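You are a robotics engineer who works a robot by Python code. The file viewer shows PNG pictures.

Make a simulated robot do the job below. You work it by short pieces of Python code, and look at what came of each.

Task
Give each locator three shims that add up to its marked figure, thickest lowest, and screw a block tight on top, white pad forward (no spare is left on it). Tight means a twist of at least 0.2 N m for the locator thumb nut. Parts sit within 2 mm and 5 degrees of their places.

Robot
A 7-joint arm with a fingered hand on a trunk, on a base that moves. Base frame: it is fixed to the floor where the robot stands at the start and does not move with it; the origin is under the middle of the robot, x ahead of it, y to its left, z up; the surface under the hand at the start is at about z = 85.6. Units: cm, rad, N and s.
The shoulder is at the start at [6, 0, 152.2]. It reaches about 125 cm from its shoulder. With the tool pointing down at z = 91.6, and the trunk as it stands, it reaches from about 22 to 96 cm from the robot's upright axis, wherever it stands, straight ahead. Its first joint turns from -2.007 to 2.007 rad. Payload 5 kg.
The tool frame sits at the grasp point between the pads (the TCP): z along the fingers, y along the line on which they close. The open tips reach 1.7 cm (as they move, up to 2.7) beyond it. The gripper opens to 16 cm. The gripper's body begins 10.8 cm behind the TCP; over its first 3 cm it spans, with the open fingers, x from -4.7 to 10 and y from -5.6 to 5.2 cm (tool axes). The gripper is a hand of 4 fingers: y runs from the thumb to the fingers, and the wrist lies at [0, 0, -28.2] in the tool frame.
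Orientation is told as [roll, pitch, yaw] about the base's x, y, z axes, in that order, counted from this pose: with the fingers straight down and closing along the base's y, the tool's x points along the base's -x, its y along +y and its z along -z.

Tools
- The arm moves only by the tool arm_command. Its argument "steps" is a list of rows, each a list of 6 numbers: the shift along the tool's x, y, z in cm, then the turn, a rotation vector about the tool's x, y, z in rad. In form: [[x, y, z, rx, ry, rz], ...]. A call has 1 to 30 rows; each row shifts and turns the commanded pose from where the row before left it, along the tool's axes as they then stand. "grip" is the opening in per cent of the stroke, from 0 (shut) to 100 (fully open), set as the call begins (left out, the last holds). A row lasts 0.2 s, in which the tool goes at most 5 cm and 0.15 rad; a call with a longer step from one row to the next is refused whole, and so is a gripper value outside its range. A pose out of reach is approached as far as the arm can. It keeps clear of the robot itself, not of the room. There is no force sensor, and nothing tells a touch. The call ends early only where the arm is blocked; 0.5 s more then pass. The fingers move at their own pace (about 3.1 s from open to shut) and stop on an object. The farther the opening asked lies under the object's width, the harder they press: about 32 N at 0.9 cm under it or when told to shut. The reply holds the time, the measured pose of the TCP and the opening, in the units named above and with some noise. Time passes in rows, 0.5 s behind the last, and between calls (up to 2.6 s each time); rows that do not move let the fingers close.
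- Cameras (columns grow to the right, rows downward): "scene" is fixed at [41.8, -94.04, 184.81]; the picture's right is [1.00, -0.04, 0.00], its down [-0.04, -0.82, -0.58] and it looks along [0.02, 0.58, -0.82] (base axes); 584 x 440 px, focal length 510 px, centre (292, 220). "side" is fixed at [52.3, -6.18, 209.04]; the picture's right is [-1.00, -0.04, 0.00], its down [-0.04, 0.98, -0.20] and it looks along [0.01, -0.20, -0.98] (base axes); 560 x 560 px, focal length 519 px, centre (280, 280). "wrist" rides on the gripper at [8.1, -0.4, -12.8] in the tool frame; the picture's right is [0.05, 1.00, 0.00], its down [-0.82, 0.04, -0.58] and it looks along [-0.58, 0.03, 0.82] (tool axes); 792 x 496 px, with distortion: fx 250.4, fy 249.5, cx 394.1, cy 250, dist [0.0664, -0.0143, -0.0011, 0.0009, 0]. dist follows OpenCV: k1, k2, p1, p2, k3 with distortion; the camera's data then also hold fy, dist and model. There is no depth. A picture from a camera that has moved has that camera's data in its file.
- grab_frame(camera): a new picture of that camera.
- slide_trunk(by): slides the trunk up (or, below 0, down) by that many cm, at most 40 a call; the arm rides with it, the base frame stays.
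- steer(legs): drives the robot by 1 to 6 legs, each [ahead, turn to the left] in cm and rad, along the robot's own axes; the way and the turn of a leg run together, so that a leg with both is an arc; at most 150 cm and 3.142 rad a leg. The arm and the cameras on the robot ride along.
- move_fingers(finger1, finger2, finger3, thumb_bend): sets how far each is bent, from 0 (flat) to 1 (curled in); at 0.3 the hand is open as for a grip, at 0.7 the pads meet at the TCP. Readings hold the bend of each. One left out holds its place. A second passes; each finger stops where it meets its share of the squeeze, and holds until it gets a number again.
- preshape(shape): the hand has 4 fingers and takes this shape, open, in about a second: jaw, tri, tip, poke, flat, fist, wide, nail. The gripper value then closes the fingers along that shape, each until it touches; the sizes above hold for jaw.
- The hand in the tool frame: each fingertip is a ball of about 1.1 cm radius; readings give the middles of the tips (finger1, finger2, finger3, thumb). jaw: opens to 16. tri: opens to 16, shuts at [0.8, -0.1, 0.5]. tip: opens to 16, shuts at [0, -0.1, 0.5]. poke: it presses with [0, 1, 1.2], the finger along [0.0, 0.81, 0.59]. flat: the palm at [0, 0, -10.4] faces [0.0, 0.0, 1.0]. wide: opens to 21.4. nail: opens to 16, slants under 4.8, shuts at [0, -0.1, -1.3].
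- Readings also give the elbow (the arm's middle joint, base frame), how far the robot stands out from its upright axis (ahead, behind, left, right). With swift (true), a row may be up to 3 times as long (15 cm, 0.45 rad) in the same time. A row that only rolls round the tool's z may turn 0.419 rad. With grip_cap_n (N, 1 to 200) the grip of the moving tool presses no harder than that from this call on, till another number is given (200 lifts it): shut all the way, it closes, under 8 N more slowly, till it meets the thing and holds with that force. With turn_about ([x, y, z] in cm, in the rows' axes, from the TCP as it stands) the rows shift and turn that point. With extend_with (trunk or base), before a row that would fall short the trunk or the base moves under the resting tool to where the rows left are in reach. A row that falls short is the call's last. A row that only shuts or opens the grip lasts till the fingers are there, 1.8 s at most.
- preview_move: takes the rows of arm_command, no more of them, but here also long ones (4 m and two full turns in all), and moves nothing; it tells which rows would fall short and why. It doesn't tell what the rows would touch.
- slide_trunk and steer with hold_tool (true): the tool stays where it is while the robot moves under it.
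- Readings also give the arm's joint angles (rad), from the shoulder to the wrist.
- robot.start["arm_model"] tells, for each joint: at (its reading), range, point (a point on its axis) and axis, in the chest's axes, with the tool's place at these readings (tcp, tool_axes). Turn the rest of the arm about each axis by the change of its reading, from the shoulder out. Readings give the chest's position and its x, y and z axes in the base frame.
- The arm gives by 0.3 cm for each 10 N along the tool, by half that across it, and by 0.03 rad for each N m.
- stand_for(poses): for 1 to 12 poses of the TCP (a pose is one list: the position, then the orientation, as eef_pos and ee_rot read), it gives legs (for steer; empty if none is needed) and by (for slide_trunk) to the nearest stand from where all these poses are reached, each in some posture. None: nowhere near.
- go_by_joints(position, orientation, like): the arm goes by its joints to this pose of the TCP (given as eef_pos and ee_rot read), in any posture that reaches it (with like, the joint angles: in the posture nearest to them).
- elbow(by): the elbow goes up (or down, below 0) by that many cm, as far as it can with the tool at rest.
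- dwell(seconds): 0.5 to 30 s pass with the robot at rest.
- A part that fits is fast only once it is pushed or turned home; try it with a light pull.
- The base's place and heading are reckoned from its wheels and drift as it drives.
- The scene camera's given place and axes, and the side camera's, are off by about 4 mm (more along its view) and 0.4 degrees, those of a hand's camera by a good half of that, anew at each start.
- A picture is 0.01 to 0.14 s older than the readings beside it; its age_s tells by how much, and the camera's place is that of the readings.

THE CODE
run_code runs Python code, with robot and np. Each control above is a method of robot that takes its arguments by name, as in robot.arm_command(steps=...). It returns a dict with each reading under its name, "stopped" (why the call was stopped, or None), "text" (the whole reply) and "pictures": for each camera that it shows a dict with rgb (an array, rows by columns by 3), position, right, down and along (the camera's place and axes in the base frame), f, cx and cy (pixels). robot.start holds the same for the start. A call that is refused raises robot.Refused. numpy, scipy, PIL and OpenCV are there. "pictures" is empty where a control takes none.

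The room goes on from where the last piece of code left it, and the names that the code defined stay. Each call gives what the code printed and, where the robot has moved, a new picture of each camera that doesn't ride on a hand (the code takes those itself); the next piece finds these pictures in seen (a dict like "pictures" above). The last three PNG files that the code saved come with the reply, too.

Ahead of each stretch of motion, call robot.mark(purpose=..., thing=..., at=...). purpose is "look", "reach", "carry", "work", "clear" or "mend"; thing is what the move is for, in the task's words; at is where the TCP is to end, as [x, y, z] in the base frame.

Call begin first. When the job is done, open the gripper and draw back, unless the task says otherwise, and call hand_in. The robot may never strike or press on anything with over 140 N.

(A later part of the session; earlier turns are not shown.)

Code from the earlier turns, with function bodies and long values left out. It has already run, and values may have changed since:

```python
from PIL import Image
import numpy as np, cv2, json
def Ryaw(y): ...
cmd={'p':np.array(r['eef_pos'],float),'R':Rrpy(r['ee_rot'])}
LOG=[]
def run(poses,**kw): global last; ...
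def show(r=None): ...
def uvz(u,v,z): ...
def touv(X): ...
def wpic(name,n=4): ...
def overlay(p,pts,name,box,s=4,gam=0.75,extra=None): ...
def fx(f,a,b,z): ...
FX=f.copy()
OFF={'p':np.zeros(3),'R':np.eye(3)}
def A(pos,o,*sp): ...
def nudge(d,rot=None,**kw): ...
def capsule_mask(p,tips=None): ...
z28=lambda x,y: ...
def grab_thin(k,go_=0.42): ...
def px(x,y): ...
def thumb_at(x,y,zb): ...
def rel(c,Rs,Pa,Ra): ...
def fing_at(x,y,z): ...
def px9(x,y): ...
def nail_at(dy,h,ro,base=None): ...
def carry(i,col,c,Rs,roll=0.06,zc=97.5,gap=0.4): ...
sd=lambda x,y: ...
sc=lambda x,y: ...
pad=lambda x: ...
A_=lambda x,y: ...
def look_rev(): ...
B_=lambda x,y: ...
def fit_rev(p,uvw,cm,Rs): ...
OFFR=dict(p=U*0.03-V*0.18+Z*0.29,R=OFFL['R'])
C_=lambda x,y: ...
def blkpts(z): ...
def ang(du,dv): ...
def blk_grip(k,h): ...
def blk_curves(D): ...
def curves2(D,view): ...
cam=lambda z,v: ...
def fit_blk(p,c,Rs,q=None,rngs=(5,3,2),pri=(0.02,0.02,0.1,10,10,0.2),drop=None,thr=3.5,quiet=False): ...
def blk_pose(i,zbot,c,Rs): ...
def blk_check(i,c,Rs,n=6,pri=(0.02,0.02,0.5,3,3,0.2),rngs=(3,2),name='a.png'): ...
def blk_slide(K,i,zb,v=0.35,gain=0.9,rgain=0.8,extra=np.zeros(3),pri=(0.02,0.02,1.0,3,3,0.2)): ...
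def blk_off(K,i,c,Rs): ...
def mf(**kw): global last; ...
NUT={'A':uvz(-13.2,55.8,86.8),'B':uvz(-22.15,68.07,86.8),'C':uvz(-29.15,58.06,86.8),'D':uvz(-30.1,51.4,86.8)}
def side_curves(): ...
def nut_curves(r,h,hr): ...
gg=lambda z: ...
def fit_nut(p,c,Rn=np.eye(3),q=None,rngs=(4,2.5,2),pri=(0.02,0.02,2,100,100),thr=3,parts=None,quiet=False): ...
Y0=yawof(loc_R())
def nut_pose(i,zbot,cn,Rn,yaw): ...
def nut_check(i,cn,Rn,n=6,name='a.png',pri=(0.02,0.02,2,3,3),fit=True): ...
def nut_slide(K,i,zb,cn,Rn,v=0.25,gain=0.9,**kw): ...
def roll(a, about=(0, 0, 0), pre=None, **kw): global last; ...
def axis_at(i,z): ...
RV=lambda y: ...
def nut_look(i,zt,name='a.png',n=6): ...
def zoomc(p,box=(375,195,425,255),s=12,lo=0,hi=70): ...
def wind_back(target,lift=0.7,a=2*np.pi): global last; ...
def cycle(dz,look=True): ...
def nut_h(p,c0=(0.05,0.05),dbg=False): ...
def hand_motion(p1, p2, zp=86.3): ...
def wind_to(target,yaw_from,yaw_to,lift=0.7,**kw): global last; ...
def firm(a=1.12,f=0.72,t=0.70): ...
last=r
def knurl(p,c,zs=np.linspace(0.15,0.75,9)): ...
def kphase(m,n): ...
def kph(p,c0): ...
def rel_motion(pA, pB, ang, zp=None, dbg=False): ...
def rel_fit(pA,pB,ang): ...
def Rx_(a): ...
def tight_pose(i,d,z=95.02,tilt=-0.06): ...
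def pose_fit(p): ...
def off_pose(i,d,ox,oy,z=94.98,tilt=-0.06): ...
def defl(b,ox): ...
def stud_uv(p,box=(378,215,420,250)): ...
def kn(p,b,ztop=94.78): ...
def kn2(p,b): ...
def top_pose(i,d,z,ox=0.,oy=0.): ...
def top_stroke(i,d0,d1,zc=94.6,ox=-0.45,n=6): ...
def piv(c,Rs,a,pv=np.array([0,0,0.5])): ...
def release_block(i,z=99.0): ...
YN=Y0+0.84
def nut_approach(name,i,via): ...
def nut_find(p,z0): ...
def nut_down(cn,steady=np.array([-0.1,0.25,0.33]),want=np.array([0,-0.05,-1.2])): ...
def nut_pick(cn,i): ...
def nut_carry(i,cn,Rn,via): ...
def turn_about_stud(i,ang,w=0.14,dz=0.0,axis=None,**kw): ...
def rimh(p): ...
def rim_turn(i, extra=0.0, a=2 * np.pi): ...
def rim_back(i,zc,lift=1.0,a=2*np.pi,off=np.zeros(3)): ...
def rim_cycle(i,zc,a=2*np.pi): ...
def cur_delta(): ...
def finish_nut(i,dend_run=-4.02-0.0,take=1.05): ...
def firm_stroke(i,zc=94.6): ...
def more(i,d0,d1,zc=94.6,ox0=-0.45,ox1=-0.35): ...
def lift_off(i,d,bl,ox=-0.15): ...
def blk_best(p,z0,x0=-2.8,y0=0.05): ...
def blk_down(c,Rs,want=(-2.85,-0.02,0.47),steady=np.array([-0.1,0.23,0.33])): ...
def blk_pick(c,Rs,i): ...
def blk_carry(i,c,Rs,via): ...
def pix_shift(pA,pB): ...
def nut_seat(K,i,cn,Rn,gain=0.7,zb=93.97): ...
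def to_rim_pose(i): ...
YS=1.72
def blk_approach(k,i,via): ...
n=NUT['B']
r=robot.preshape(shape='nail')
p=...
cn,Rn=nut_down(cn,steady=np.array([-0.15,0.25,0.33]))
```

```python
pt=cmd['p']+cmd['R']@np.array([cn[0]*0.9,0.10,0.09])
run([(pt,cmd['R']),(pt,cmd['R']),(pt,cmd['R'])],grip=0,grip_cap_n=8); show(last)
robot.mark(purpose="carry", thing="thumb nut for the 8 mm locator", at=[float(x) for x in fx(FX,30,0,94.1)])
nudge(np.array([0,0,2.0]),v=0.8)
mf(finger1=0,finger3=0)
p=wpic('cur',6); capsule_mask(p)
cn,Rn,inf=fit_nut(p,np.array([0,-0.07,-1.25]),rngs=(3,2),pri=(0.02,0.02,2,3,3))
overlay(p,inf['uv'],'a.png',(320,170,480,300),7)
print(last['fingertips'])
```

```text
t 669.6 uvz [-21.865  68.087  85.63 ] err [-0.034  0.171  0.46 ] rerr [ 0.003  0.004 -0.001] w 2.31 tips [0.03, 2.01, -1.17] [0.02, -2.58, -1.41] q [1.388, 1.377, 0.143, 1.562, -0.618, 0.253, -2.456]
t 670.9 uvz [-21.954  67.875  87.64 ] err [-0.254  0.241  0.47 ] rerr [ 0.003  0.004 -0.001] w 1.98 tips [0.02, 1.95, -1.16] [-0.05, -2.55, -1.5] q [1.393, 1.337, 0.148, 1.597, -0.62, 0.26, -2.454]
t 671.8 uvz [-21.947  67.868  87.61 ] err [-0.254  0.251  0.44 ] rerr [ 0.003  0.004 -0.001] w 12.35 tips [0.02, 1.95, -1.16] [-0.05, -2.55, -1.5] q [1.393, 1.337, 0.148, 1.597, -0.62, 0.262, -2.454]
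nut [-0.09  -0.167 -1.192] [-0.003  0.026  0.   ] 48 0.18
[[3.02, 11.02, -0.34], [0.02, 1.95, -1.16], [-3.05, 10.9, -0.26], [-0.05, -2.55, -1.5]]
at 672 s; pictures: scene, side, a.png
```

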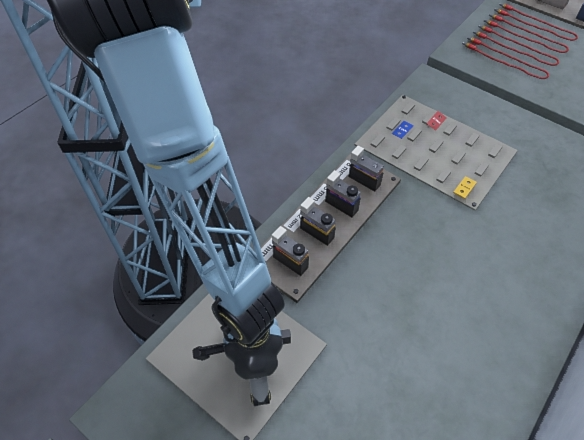

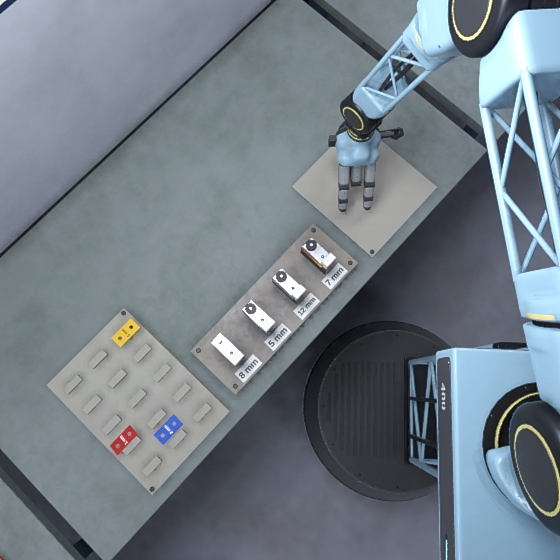

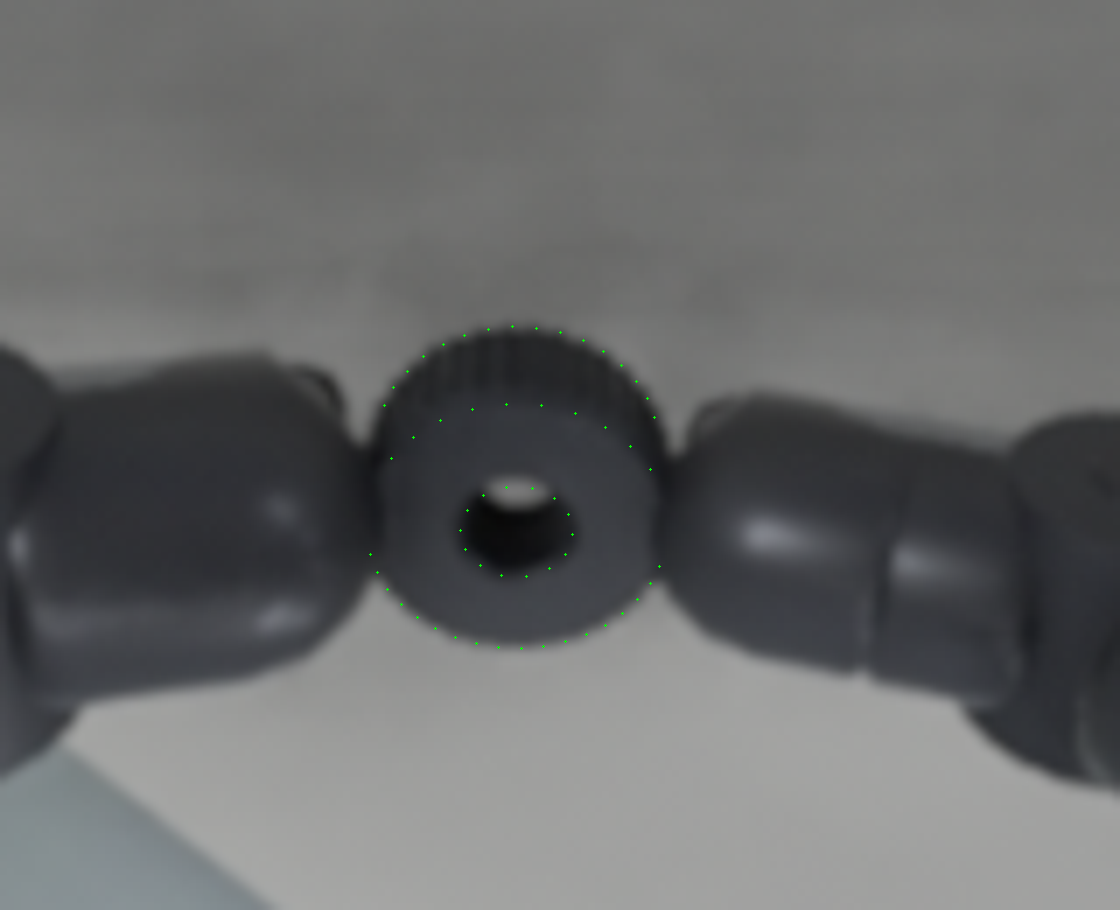

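```python
OFFN=uvz(0.05,-0.13,0.48)
print(OFFN, OFF)
K,Rn=nut_carry(3,cn,Rn,[A(uvz(-19,67,92.5),Ryaw(YN)),A(uvz(-12,64,97.5),Ryaw(YN)),A(uvz(15,61,97.6),Ryaw(YN))])
print(K)
```

```text
[-0.067  0.122  0.48 ] {'p': array([-0.118,  0.14 ,  0.29 ]), 'R': array([[ 1.   ,  0.001, -0.001],
       [-0.001,  1.   ,  0.   ],
       [ 0.001,  0.   ,  1.   ]])}
t 675.9 uvz [31.524 60.153 95.31 ] err [0.009 0.029 0.383] rerr [-0.001  0.007 -0.004] w 12.51 tips [0.02, 1.95, -1.16] [-0.05, -2.55, -1.5] q [0.298, 1.124, -0.012, 2.059, -0.23, -0.052, -1.768]
cam 28 0.05 off [ 0.088 -0.101  0.453] | nut bottom z 95.37 off [-0.038 -0.029] tilt [0.006 0.006]
[0.13, 0.71, 0.14, 0.54] [[3.01, 11.21, -0.52], [0.02, 1.95, -1.16], [-2.92, 11.06, -0.44], [-0.05, -2.55, -1.5]]
{'p': {'position': array([ 58.22, -16.25, 108.13]), 'right': array([-0.178,  0.984, -0.002]), 'down': array([0.799, 0.146, 0.583]), 'along': array([ 0.574,  0.103, -0.812]), 'f': 250.4, 'cx': 394.1, 'cy': 250.0, 'fy': 249.5, 'dist': array([ 0.066, -0.014, -0.001,  0.001,  0.   ]), 'model': 'radial', 'age_s': 0.023, 'rgb': array([[[106.833, 117.5  , 122.167],
        [106.667, 117.5  , 121.667],
        [106.833, 118.167, 122.5  ],
        ...,
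        [ 91.   ,  95.   , 107.667],
        [ 91.833,  96.   , 109.167],
        [ 92.   ,  95.833, 108.833]],

       [[106.833, 117.833, 121.833],
        [106.833, 117.667, 121.833],
        [106.667, 118.   , 122.333],
        ...,
        [ 90.833,  94.5  , 107.167],
        [ 91.833,  95.667, 108.667],
        [ 91.667,  95.667, 108.333]],

       [[107.   , 118.167, 122.   ],
        [107.5  , 118.333, 122.5  ],
        [107.167, 117.833, 121.833],
        ...,
        [ 91.   ,  94.5  , 107.333],
        [ 92.   ,  95.5  , 108.333],
        [ 91.   ,  95.   , 108.   ]],

       ...,

       [[124.333, 131.333, 143.833],
        [124.5  , 131.5  , 143.833],
        [124.333, 131.333, 143.833],
        ...,
        [ 40.333,  52.5  ,  62.833],
        [ 40.5  ,  52.833,  63.   ],
        [ 41.667,  53.833,  63.833]],

       [[124.5  , 131.5  , 144.5  ],
        [124.667, 131.667, 144.5  ],
        [124.667, 131.667, 144.333],
        ...,
        [ 40.667,  53.167,  63.167],
        [ 41.5  ,  53.833,  63.833],
        [ 41.5  ,  54.167,  63.667]],

       [[124.167, 131.   , 144.167],
        [124.5  , 131.5  , 144.5  ],
        [124.333, 131.5  , 144.5  ],
        ...,
        [ 41.333,  53.833,  63.833],
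        [ 41.333,  53.833,  63.5  ],
        [ 41.5  ,  54.167,  64.167]]], shape=(496, 792, 3)), 'tcp': array([ 66.24, -14.98,  95.31]), 'R': array([[-0.992, -0.128,  0.007],
       [-0.128,  0.992, -0.001],
       [-0.007, -0.002, -1.   ]]), 'tips': array([[ 3.01, 11.21, -0.52],
       [ 0.02,  1.95, -1.16],
       [-2.92, 11.06, -0.44],
       [-0.05, -2.55, -1.5 ]]), 'fm': array([[False, False, False, ..., False, False, False],
       [False, False, False, ..., False, False, False],
       [False, False, False, ..., False, False, False],
       ...,
       [ True,  True,  True, ...,  True,  True,  True],
       [ True,  True,  True, ...,  True,  True,  True],
       [ True,  True,  True, ...,  True,  True,  True]], shape=(496, 792))}, 'q': {'position': array([ 58.397, -16.408, 108.141]), 'right': array([-0.175,  0.985, -0.001]), 'down': array([0.8  , 0.143, 0.583]), 'along': array([ 0.574,  0.101, -0.812]), 'f': 250.4, 'cx': 394.1, 'cy': 250.0, 'fy': 249.5, 'dist': array([ 0.066, -0.014, -0.001,  0.001,  0.   ]), 'model': 'radial', 'age_s': 0.023, 'rgb': array([[[106.833, 117.5  , 122.167],
        [106.667, 117.5  , 121.667],
        [106.833, 118.167, 122.5  ],
        ...,
        [ 91.   ,  95.   , 107.667],
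        [ 91.833,  96.   , 109.167],
        [ 92.   ,  95.833, 108.833]],

       [[106.833, 117.833, 121.833],
        [106.833, 117.667, 121.833],
        [106.667, 118.   , 122.333],
        ...,
        [ 90.833,  94.5  , 107.167],
        [ 91.833,  95.667, 108.667],
        [ 91.667,  95.667, 108.333]],

       [[107.   , 118.167, 122.   ],
        [107.5  , 118.333, 122.5  ],
        [107.167, 117.833, 121.833],
        ...,
        [ 91.   ,  94.5  , 107.333],
        [ 92.   ,  95.5  , 108.333],
        [ 91.   ,  95.   , 108.   ]],

       ...,

       [[124.333, 131.333, 143.833],
        [124.5  , 131.5  , 143.833],
        [124.333, 131.333, 143.833],
        ...,
        [ 40.333,  52.5  ,  62.833],
        [ 40.5  ,  52.833,  63.   ],
        [ 41.667,  53.833,  63.833]],

       [[124.5  , 131.5  , 144.5  ],
        [124.667, 131.667, 144.5  ],
        [124.667, 131.667, 144.333],
        ...,
        [ 40.667,  53.167,  63.167],
        [ 41.5  ,  53.833,  63.833],
        [ 41.5  ,  54.167,  63.667]],

       [[124.167, 131.   , 144.167],
        [124.5  , 131.5  , 144.5  ],
        [124.333, 131.5  , 144.5  ],
        ...,
        [ 41.333,  53.833,  63.833],
        [ 41.333,  53.833,  63.5  ],
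        [ 41.5  ,  54.167,  64.167]]], shape=(496, 792, 3)), 'tcp': array([ 66.24, -14.98,  95.31]), 'R': array([[-0.992, -0.128,  0.007],
       [-0.128,  0.992, -0.001],
       [-0.007, -0.002, -1.   ]]), 'tips': array([[ 3.01, 11.21, -0.52],
       [ 0.02,  1.95, -1.16],
       [-2.92, 11.06, -0.44],
       [-0.05, -2.55, -1.5 ]]), 'fm': array([[False, False, False, ..., False, False, False],
       [False, False, False, ..., False, False, False],
       [False, False, False, ..., False, False, False],
       ...,
       [ True,  True,  True, ...,  True,  True,  True],
       [ True,  True,  True, ...,  True,  True,  True],
       [ True,  True,  True, ...,  True,  True,  True]], shape=(496, 792))}, 't': array([ 66.211, -14.876,  95.379]), 'R': array([[-0.992, -0.127,  0.007],
       [-0.127,  0.992, -0.   ],
       [-0.007, -0.001, -1.   ]]), 'hb': array([ 66.303, -15.03 ,  95.372]), 'ds': array([-0.046, -0.01 ,  0.   ]), 'i2': {'z': array([-0.033, -0.082, -0.047, -0.   ,  0.   , -0.   ]), 'n': 28, 'res': 0.0458833493847868, 'uv': array([[430.926,   6.107],
       [424.306,  13.421],
       [417.861,  20.538],
       [411.584,  27.463],
       [401.653,  20.936],
       [396.028,  10.989],
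       [443.827,  85.162],
       [449.812,  79.63 ],
       [455.946,  73.954],
       [462.234,  68.131],
       [468.681,  62.154],
       [475.296,  56.018],
       [483.891,  61.551],
       [487.656,  69.656],
       [491.311,  77.496],
       [494.864,  85.086],
       [498.319,  92.437],
       [501.681,  99.563],
       [504.956, 106.473],
       [508.148, 113.178],
       [511.26 , 119.69 ],
       [514.298, 126.015],
       [513.78 , 135.71 ],
       [507.733, 140.089],
       [501.821, 144.369],
       [496.037, 148.555],
       [448.93 , 103.751],
       [444.869,  96.725]]), 'e': array([[430.963,   6.141],
       [424.323,  13.438],
       [417.839,  20.52 ],
       [411.606,  27.485],
       [401.599,  20.966],
       [395.965,  11.024],
       [443.838,  85.173],
       [449.855,  79.675],
       [455.971,  73.98 ],
       [462.23 ,  68.126],
       [468.667,  62.136],
       [475.288,  56.009],
       [484.103,  61.452],
       [487.707,  69.631],
       [491.325,  77.489],
       [494.894,  85.07 ],
       [498.306,  92.442],
       [501.674,  99.565],
       [504.969, 106.466],
       [508.138, 113.182],
       [511.274, 119.683],
       [514.33 , 126.   ],
       [513.786, 135.713],
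       [507.716, 140.059],
       [501.765, 144.288],
       [496.009, 148.512],
       [448.829, 103.81 ],
       [444.766,  96.785]])}}
at 676 s; pictures: scene, side, a.png
```

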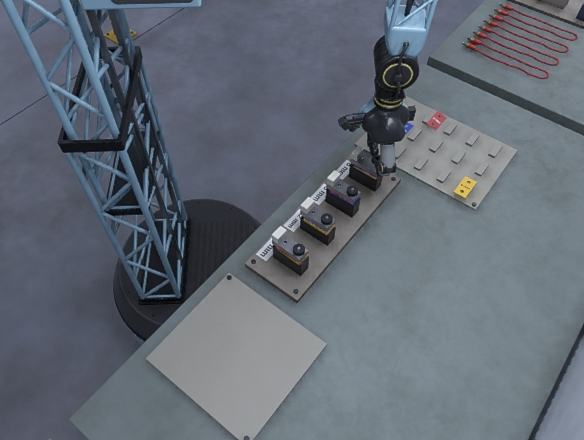

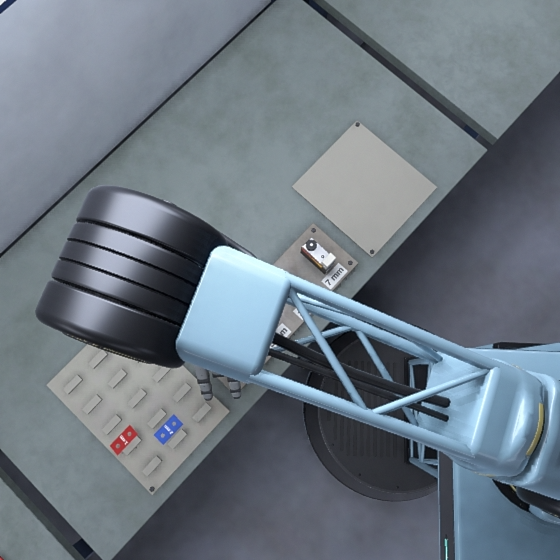

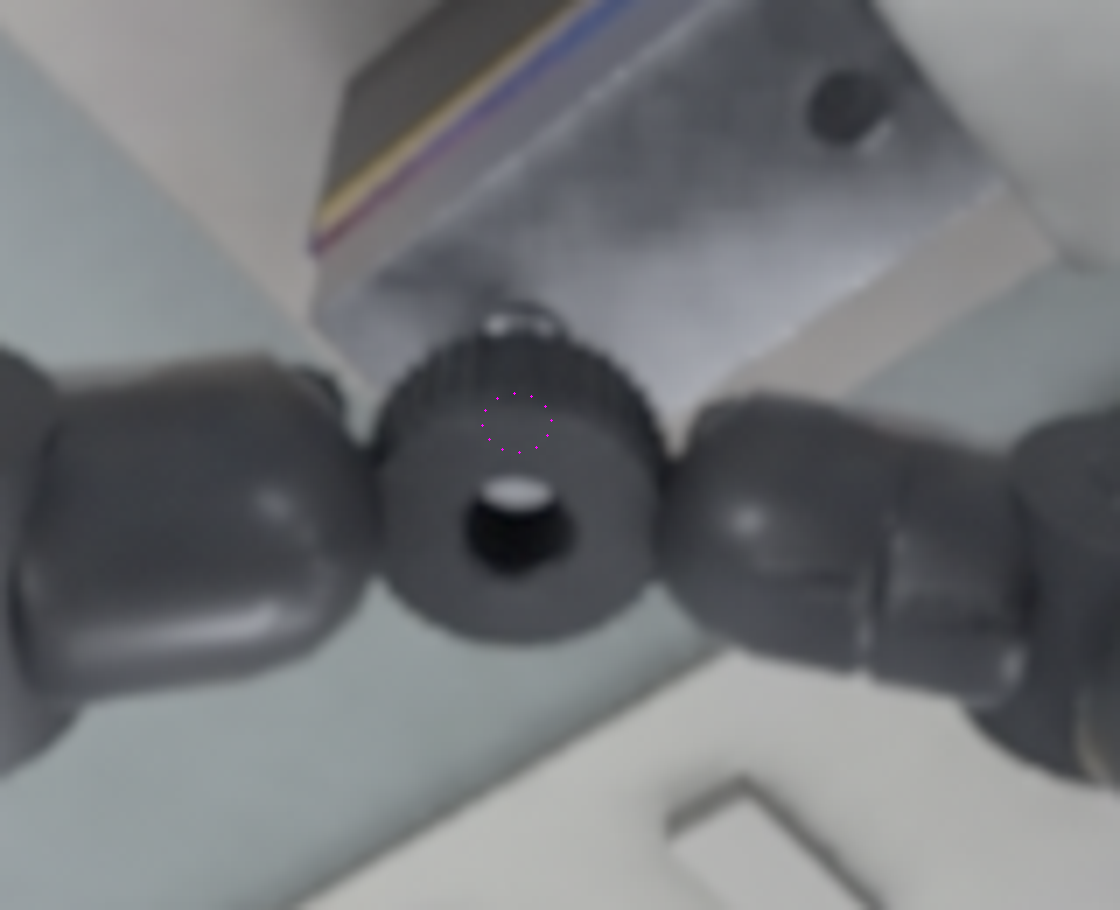

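```python
K=nut_slide(K,3,94.55,cn,Rn,v=0.25,gain=0.75)
print(K['ds'],K['hb'],last['fingertips'])
```

```text
t 677.2 uvz [31.559 60.071 94.51 ] err [0.004 0.117 0.405] rerr [-0.001  0.003 -0.005] w 12.51 tips [0.02, 1.95, -1.16] [-0.05, -2.55, -1.5] q [0.297, 1.143, -0.012, 2.049, -0.234, -0.063, -1.766]
nut [-0.081 -0.169 -1.201] [-0.003  0.028  0.   ] 51 0.2
  by this fit: bottom z 94.47 off [-0.044 -0.016]
cam 27 0.05 off [ 0.141 -0.077  0.364] | nut bottom z 94.46 off [-0.062 -0.032] tilt [0.004 0.005]
[-0.065 -0.027  0.   ] [ 66.321 -15.013  94.461] [[3.01, 11.21, -0.52], [0.02, 1.95, -1.16], [-2.92, 11.06, -0.44], [-0.05, -2.55, -1.5]]
at 677 s; pictures: scene, side, a.png
```

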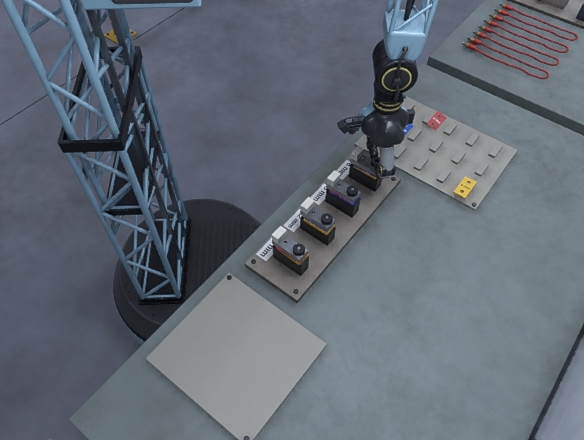

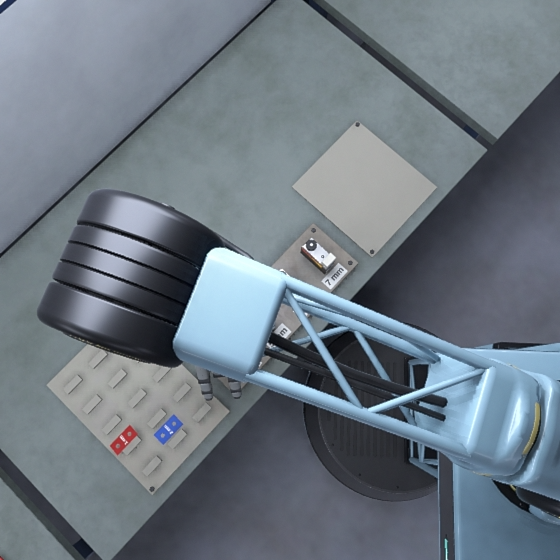

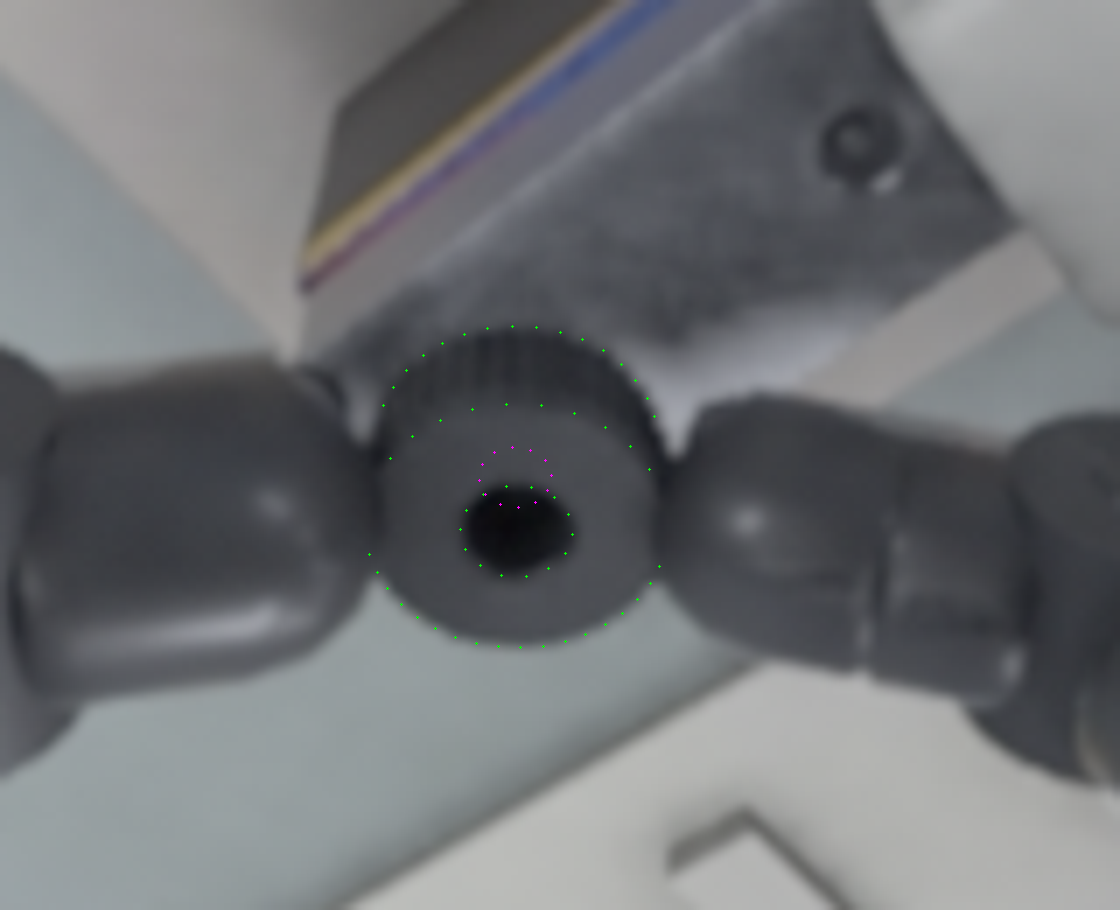

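```python
K=nut_seat(K,3,cn,Rn)
```

```text
[-0.065 -0.027  0.   ]
t 678.3 uvz [31.608 59.99  93.94 ] err [0.019 0.226 0.327] rerr [-0.001  0.005 -0.005] w 13.85 tips [0.02, 1.95, -1.16] [-0.05, -2.55, -1.5] q [0.295, 1.152, -0.014, 2.044, -0.234, -0.066, -1.765]
[0.0, 0.71, 0.01, 0.54] [[3.07, 12.63, -1.68], [0.02, 1.95, -1.16], [-2.97, 12.56, -1.66], [-0.05, -2.55, -1.5]]
nut [-0.098 -0.184 -1.154] [-0.007  0.033 -0.   ] 45 0.23
  by this fit: bottom z 94.01 off [-0.06  -0.011]
cam 27 0.06 off [ 0.199 -0.074  0.441] | nut bottom z 94.05 off [-0.077 -0.013] tilt [0.004 0.005]
at 678 s; pictures: scene, side, a.png
```

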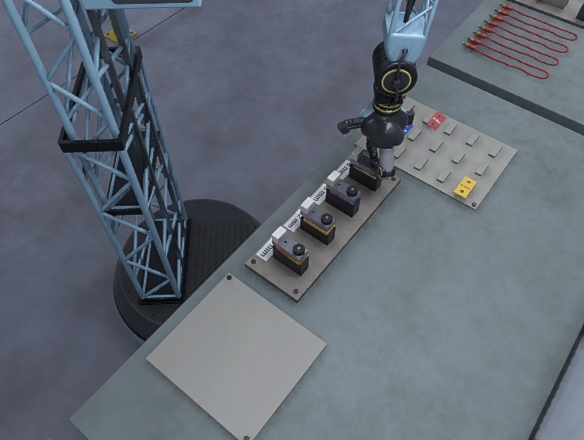

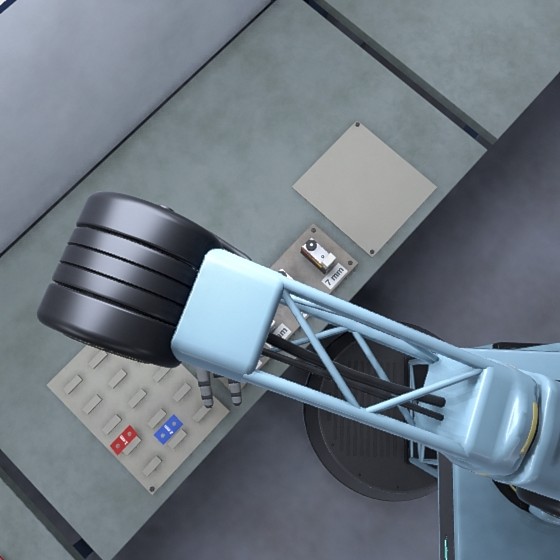

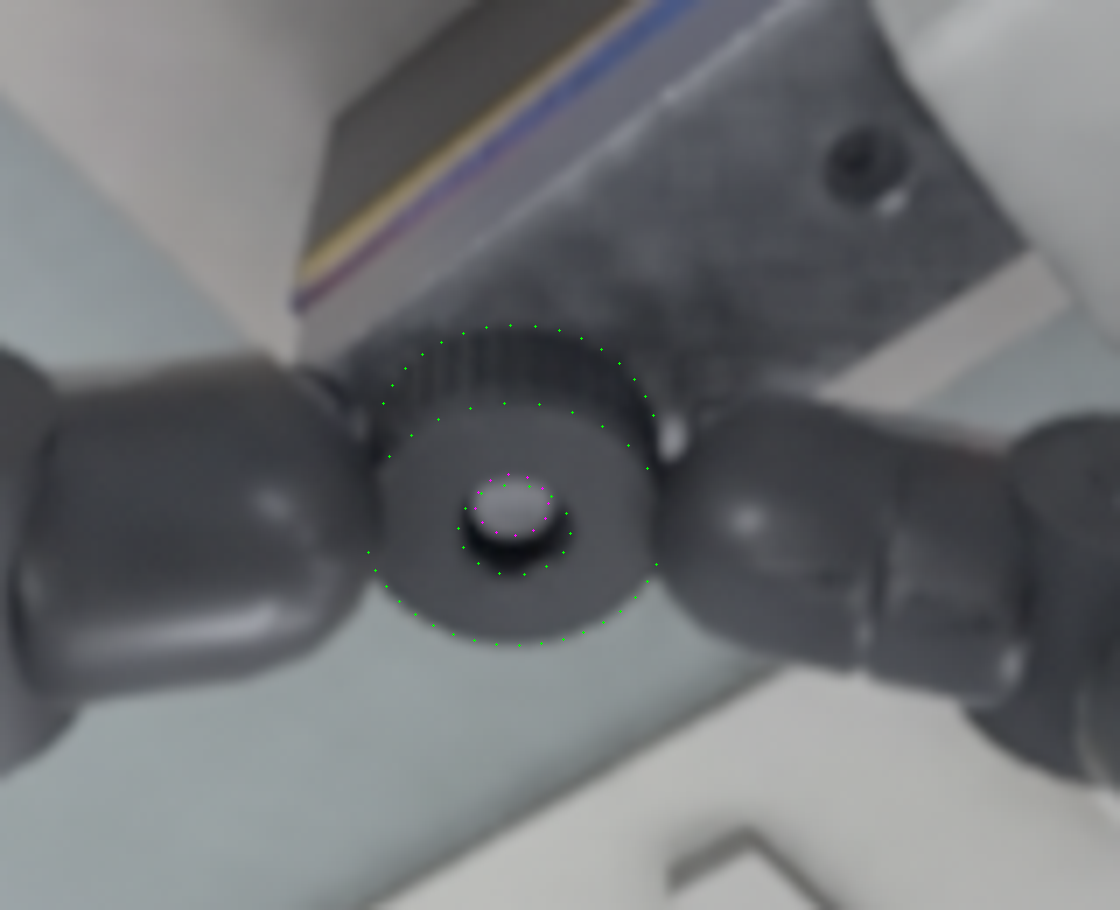

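```python
a1=cmd['p']+cmd['R']@np.array([-0.085,-0.175,-0.6]); a2=axis_at(3,95)
print(a1,a2,touv(a1),touv(a2),touv(fx(FX,30,0,95)),OFF['p'])
print(last['eef_pos'],last['joints'] if 'joints' in last else last.keys())
print(robot.start['arm_model'][-1] if isinstance(robot.start['arm_model'],list) else robot.start['arm_model'])
print(YS,Y0)
```

```text
[ 66.249 -15.198  94.215] [ 66.323 -15.163  94.52 ] [31.364 60.302 94.215] [31.438 60.335 94.52 ] [31.488 60.205 95.   ] [-0.067  0.122  0.48 ]
[66.17, -14.81, 93.94] dict_keys(['stopped', 'text', 't', 'eef_pos', 'ee_rot', 'width', 'shape', 'bend', 'fingertips', 'joint angles', 'elbow', "joints allow a turn about the tool's z of", 'trunk travel left (down, up)', 'robot x, y, heading', 'stands out', 'chest position', 'chest axes', 'pictures'])
{'at': [1.58354, 0.7367, 0.44366, 2.09649, -0.70878, 0.4592, -2.16089], 'range': [[-1.95477, 1.95477], [-0.31416, 2.70526], [-2.56563, 2.56563], [0.03491, 2.56563], [-2.86234, 2.86234], [-2.00713, 2.00713], [-3.00197, 3.00197]], 'point': [[6.0, 0.03, -9.99], [6.0, 0.03, 0.01], [5.87, -10.03, 11.1], [7.39, -36.41, 34.37], [13.7, -44.02, 22.6], [25.24, -51.74, -5.49], [25.24, -51.74, -12.49]], 'axis': [[0.0, -0.0002, -1.0], [0.9999, -0.0127, 0.0], [-0.0086, -0.6716, 0.7408], [0.9071, 0.3065, 0.2884], [0.3682, -0.2464, -0.8965], [0.5561, 0.8311, 0.0], [-0.0002, 0.0001, -1.0]], 'slides': [False, False, False, False, False, False, False], 'tcp': [25.23, -51.74, -33.66], 'tool_axes': [[-1.0, -0.0004, 0.0002], [-0.0004, 1.0, 0.0001], [-0.0002, 0.0001, -1.0]]}
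1.72 -0.7092363355670952
at 678 s; pictures: none, as the robot has not moved
```

```python
AX=0.5*(a1+a2)
robot.mark(purpose="work", thing="thumb nut of the 8 mm locator (start the thread)", at=[float(x) for x in axis_at(3,94.4)])
turn_about_stud(3,1.68,w=0.14,axis=AX,dz=-0.04)
p=wpic('cur',5); print(pose_fit(p)); print(last['bend'],last['fingertips'])
Image.fromarray(zoomc(p,(330,170,470,290),7,0,200)).save('a.png')
```

```text
t 681.0 uvz [31.829 60.327 93.94 ] err [0.125 0.202 0.367] rerr [ 0.003  0.006 -0.007] w 13.79 tips [0.02, 1.99, -1.19] [0.03, -2.43, -1.53] q [0.321, 1.148, 0.023, 2.033, 0.724, -0.051, -1.051]
(array([31.597, 60.221, 94.066]), np.float64(0.020003352649648837), 71, 0.07545462458705858)
[0.0, 0.71, 0.01, 0.55] [[3.07, 12.63, -1.68], [0.02, 1.99, -1.19], [-2.97, 12.56, -1.66], [0.03, -2.43, -1.53]]
at 681 s; pictures: scene, side, a.png
```

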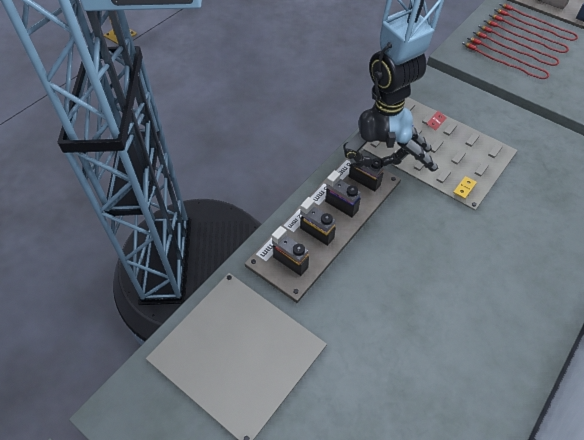

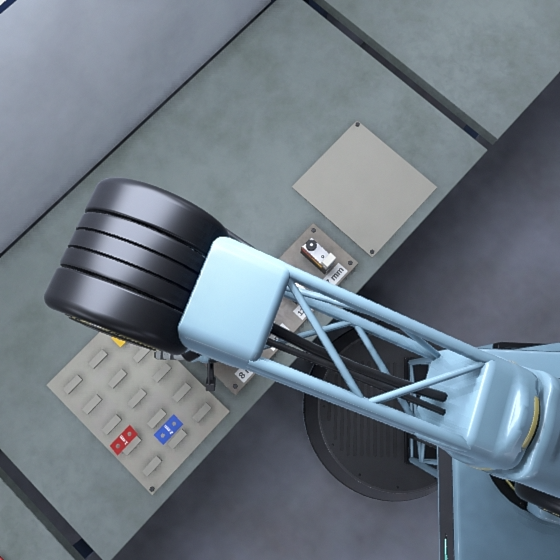

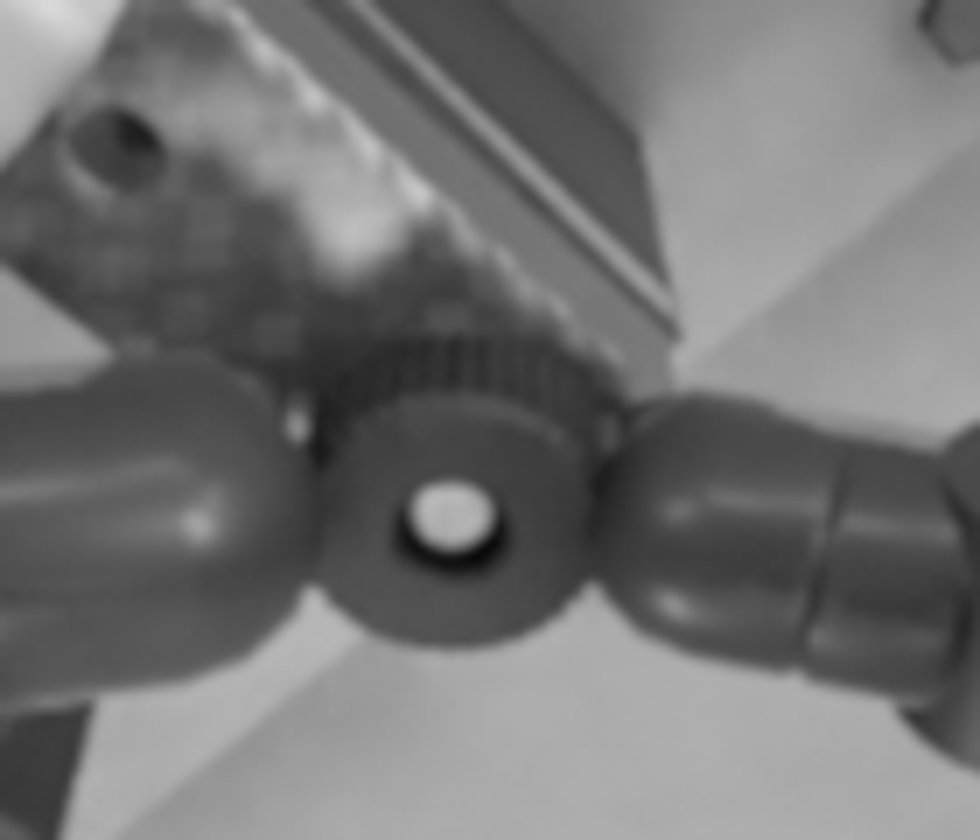

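```python
p,b=to_rim_pose(3)
nut_h(p)
Image.fromarray(zoomc(p,(330,150,470,290),6,0,200)).save('a.png')
print(last['joint angles'], last["joints allow a turn about the tool's z of"])
```

```text
t 682.4 uvz [31.475 60.234 97.68 ] err [-0.053  0.093  0.46 ] rerr [-0.005  0.005 -0.005] w 5.69 tips [-0.02, 4.16, 0.0] [-0.04, -4.57, -0.16] q [0.312, 1.073, 0.005, 2.082, 0.716, -0.012, -1.044]
t 683.5 uvz [31.468 60.227 97.69 ] err [-0.063  0.093  0.47 ] rerr [-0.003  0.005 -0.005] w 13.39 tips [0.03, 1.78, 0.66] [0.01, -1.83, 0.39] q [0.312, 1.073, 0.003, 2.082, 0.716, -0.012, -1.044]
(array([31.379, 60.177, 97.701]), np.float64(0.02009936396675068), 91, 0.10609840111647019) [[2.94, 12.51, -1.61], [0.03, 1.78, 0.66], [-2.99, 12.69, -1.54], [0.01, -1.83, 0.39]]
stud in tool [0.12 0.09 0.32] 2.62 nut top - stud top 0.273 side 0.02
Traceback (most recent call last):
  File "code292", line 4, in <module>
    print(last['joint angles'], last["joints allow a turn about the tool's z of"])
                                ~~~~^^^^^^^^^^^^^^^^^^^^^^^^^^^^^^^^^^^^^^^^^^^^^
KeyError: "joints allow a turn about the tool's z of"
at 683 s; pictures: scene, side, a.png
```

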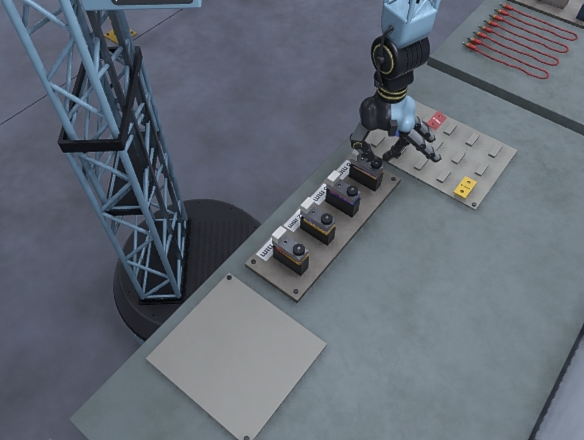

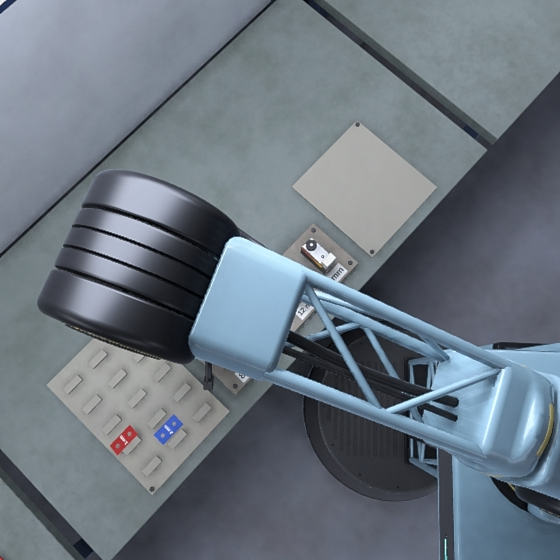

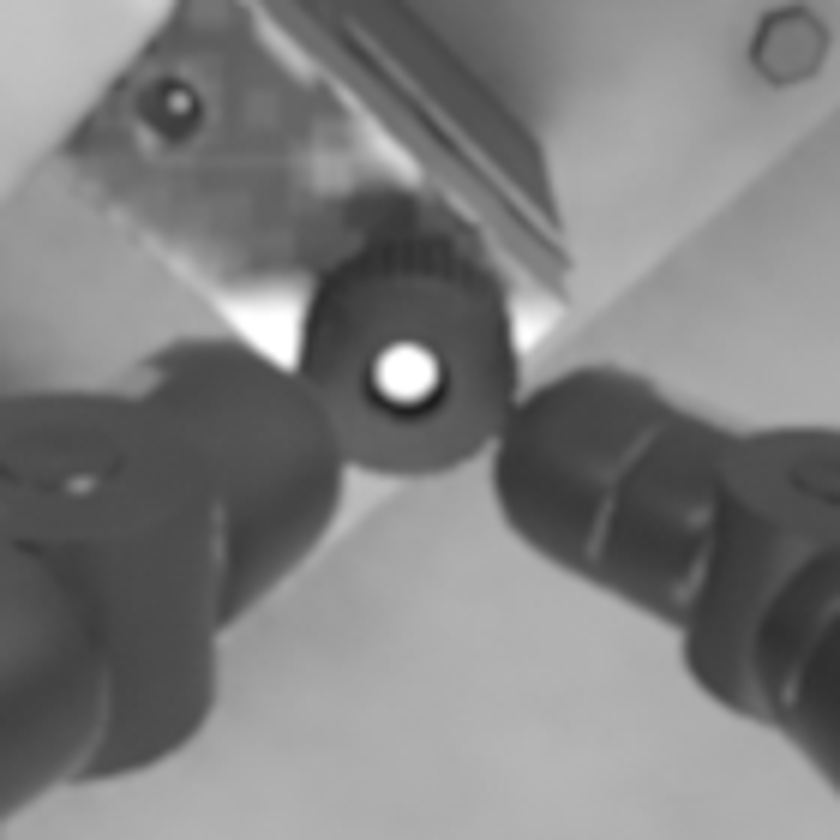

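```python
for ys in (1.8,1.9,2.0):
    a=ys-(Y0-0.84)
    rows=[[0,0,0,0,0,-a/9]]*9+[[0,0,1.45,0,0,0]]+[[0,0,0,0,0,2*np.pi/16]]*16
    r=robot.preview_move(steps=rows); print(ys,r['text'][:400])
# joint readings at the ends of the earlier full turns
for L in LOG[-75:]:
    q=L.get('joint angles')
    if q is not None and (abs(q[6])>1.9 or abs(q[4])>1.5): print(L['t'],touv(np.array(L['eef_pos'])).round(2),np.round(q,2))
```

```text
1.8 every row is in reach
fingertips at the last pose, as now bent (base frame): [[54.7, -20.8, 97.8], [64.5, -15.4, 95.5], [53.3, -14.9, 97.8], [68.0, -14.6, 95.8]]
1.9 every row is in reach
fingertips at the last pose, as now bent (base frame): [[55.3, -21.9, 97.8], [64.5, -15.6, 95.5], [53.4, -16.2, 97.8], [67.9, -14.4, 95.8]]
2.0 every row is in reach
fingertips at the last pose, as now bent (base frame): [[56.0, -23.0, 97.8], [64.6, -15.7, 95.5], [53.5, -17.5, 97.8], [67.9, -14.3, 95.8]]
515.6 [11.56 59.94 96.63] [ 0.38  1.16 -0.35  2.15 -1.19 -0.35 -2.47]
524.0 [11.44 60.16 96.57] [ 0.42  1.14 -0.31  2.15 -1.17 -0.3  -2.52]
532.3 [11.57 60.12 96.36] [ 0.45  1.14 -0.28  2.14 -1.13 -0.28 -2.58]
540.6 [11.44 59.96 96.37] [ 0.48  1.13 -0.24  2.15 -1.09 -0.25 -2.63]
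548.5 [11.41 60.05 96.17] [ 0.65  1.11 -0.08  2.14 -0.64 -0.12 -2.21]
579.4 [-28.81  57.74  88.05] [ 1.61  1.31  0.18  1.7  -0.93  0.22 -2.35]
580.5 [-28.75  58.01  85.68] [ 1.6   1.36  0.17  1.66 -0.93  0.21 -2.34]
581.2 [-28.64  57.99  85.62] [ 1.6   1.36  0.16  1.66 -0.93  0.21 -2.34]
583.1 [-28.69  57.73  85.7 ] [ 1.61  1.36  0.18  1.66 -0.93  0.23 -2.36]
584.4 [-28.74  57.93  87.51] [ 1.6   1.32  0.17  1.7  -0.91  0.21 -2.36]
585.3 [-28.75  57.94  87.53] [ 1.6   1.32  0.17  1.7  -0.91  0.21 -2.36]
599.6 [21.58 59.98 96.72] [ 0.32  1.11 -0.19  2.13 -1.12 -0.19 -2.59]
607.8 [21.54 60.05 96.59] [ 0.32  1.11 -0.19  2.13 -1.1  -0.2  -2.6 ]
616.1 [21.5  60.04 96.34] [ 0.34  1.12 -0.18  2.13 -1.07 -0.19 -2.65]
624.7 [21.49 60.17 96.34] [ 0.3   1.12 -0.21  2.13 -1.09 -0.22 -2.61]
632.8 [21.44 60.   96.27] [ 0.44  1.1  -0.07  2.13 -0.68 -0.1  -2.26]
643.8 [-28.56  67.31  90.89] [ 1.46  1.3   0.13  1.55 -0.4   0.33 -2.26]
644.9 [-28.57  67.15  87.41] [ 1.46  1.36  0.12  1.5  -0.41  0.31 -2.26]
646.6 [-28.58  67.14  87.36] [ 1.46  1.36  0.12  1.5  -0.41  0.31 -2.26]
647.8 [-28.68  67.23  89.56] [ 1.47  1.32  0.13  1.54 -0.41  0.32 -2.26]
648.8 [-28.67  67.25  89.55] [ 1.47  1.32  0.13  1.54 -0.41  0.32 -2.26]
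667.3 [-21.74  67.52  88.09] [ 1.39  1.32  0.14  1.62 -0.61  0.25 -2.46]
668.5 [-21.96  68.16  85.64] [ 1.39  1.38  0.15  1.56 -0.62  0.26 -2.46]
669.6 [-21.87  68.09  85.63] [ 1.39  1.38  0.14  1.56 -0.62  0.25 -2.46]
670.9 [-21.95  67.87  87.64] [ 1.39  1.34  0.15  1.6  -0.62  0.26 -2.45]
671.8 [-21.95  67.87  87.61] [ 1.39  1.34  0.15  1.6  -0.62  0.26 -2.45]
at 683 s; pictures: scene, side
```

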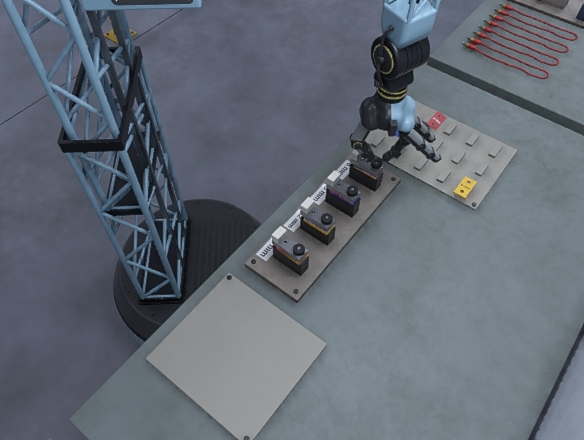

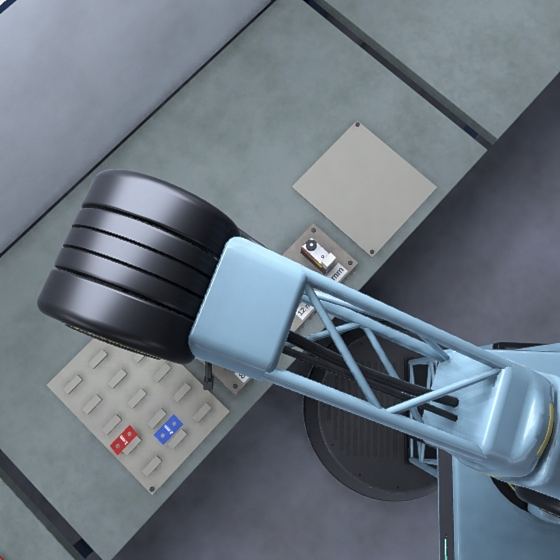

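```python
YS=1.85
OFFN=uvz(0.0,-0.135,0.48)
robot.mark(purpose="work", thing="thumb nut of the 8 mm locator (run it down)", at=[float(x) for x in fx(FX,30,0,96.3)])
wind_to(axis_at(3,96.27),Y0-0.84,YS,lift=0.0)
p0=wpic('cur',5); print(last['fingertips'][1::2])
rim_turn(3,0)
p=wpic('cur',5); print(last['fingertips'][1::2],last['eef_pos'])
SHOTS=[p0,p]
for x in SHOTS:
    try: nut_h(x)
    except Exception as e: print(e)
Image.fromarray(np.hstack([zoomc(x,(360,175,430,250),6,0,160) for x in SHOTS[-4:]])).save('a.png')
```

```text
t 686.1 uvz [31.477 60.114 96.56 ] err [-0.179  0.138  0.77 ] rerr [-0.001  0.007 -0.001] w 13.25 tips [0.03, 1.51, 0.65] [0.03, -1.7, 0.37] q [0.283, 1.094, -0.028, 2.066, -1.11, -0.024, -2.606]
[[0.03, 1.51, 0.65], [0.03, -1.7, 0.37]]
t 689.8 uvz [31.531 60.331 96.66 ] err [0.021 0.038 0.87 ] rerr [-0.002  0.008  0.002] w 13.17 tips [0.03, 1.51, 0.65] [0.01, -1.61, 0.35] q [0.653, 1.161, 0.365, 2.059, 1.442, -0.342, 0.929]
[[0.03, 1.51, 0.65], [0.01, -1.61, 0.35]] [66.38, -15.09, 96.66]
stud in tool [ 0.04 -0.1   0.31] 1.84 nut top - stud top 0.312 side -0.01
stud in tool [ 0.   -0.02  0.31] 1.61 nut top - stud top 0.199 side -0.04
at 690 s; pictures: scene, side, a.png
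```

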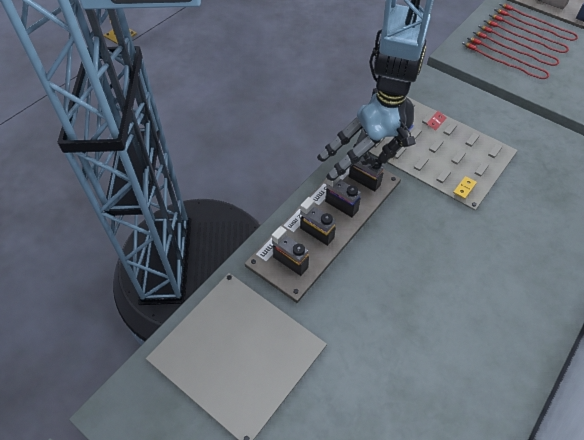

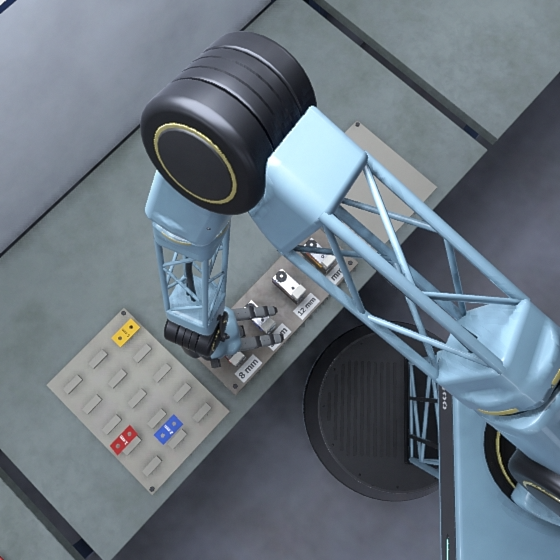

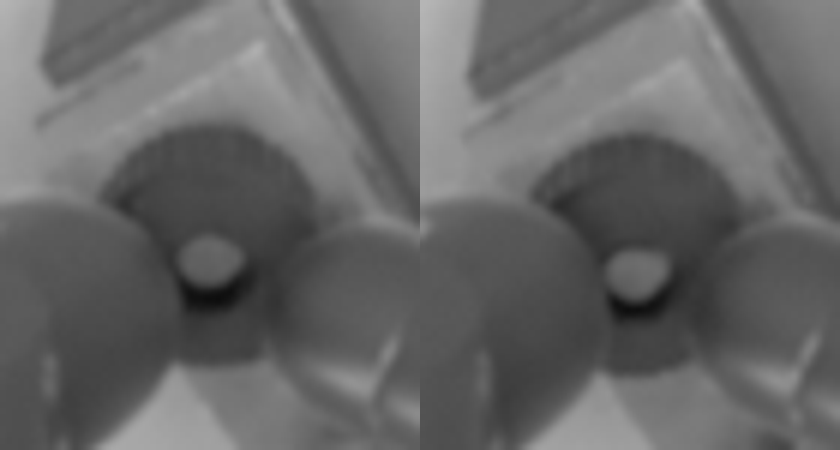

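```python
rim_cycle(3,96.13)
if abs(last['fingertips'][3][1])<2.0 and last['fingertips'][1][1]<2.0:
    rim_cycle(3,96.02)
```

```text
t 694.4 uvz [31.538 60.154 96.5  ] err [-0.109  0.158  0.85 ] rerr [-0.001  0.009 -0.001] w 13.23 tips [0.03, 1.51, 0.65] [0.01, -1.61, 0.35] q [0.272, 1.103, -0.035, 2.063, -1.012, -0.031, -2.697]
t 698.2 uvz [31.356 60.204 96.38 ] err [-0.189 -0.012  0.73 ] rerr [-0.005  0.002  0.003] w 13.96 tips [-0.03, 1.36, 0.51] [-0.02, -2.25, 0.69] q [0.672, 1.169, 0.382, 2.065, 1.403, -0.363, 0.953]
[[-0.03, 1.36, 0.51], [-0.02, -2.25, 0.69]] [66.17, -15.14, 96.38]
stud in tool [ 0.05 -0.17  0.31] 1.35 nut top - stud top 0.069 side -0.01
at 698 s; pictures: scene, side, a.png
```

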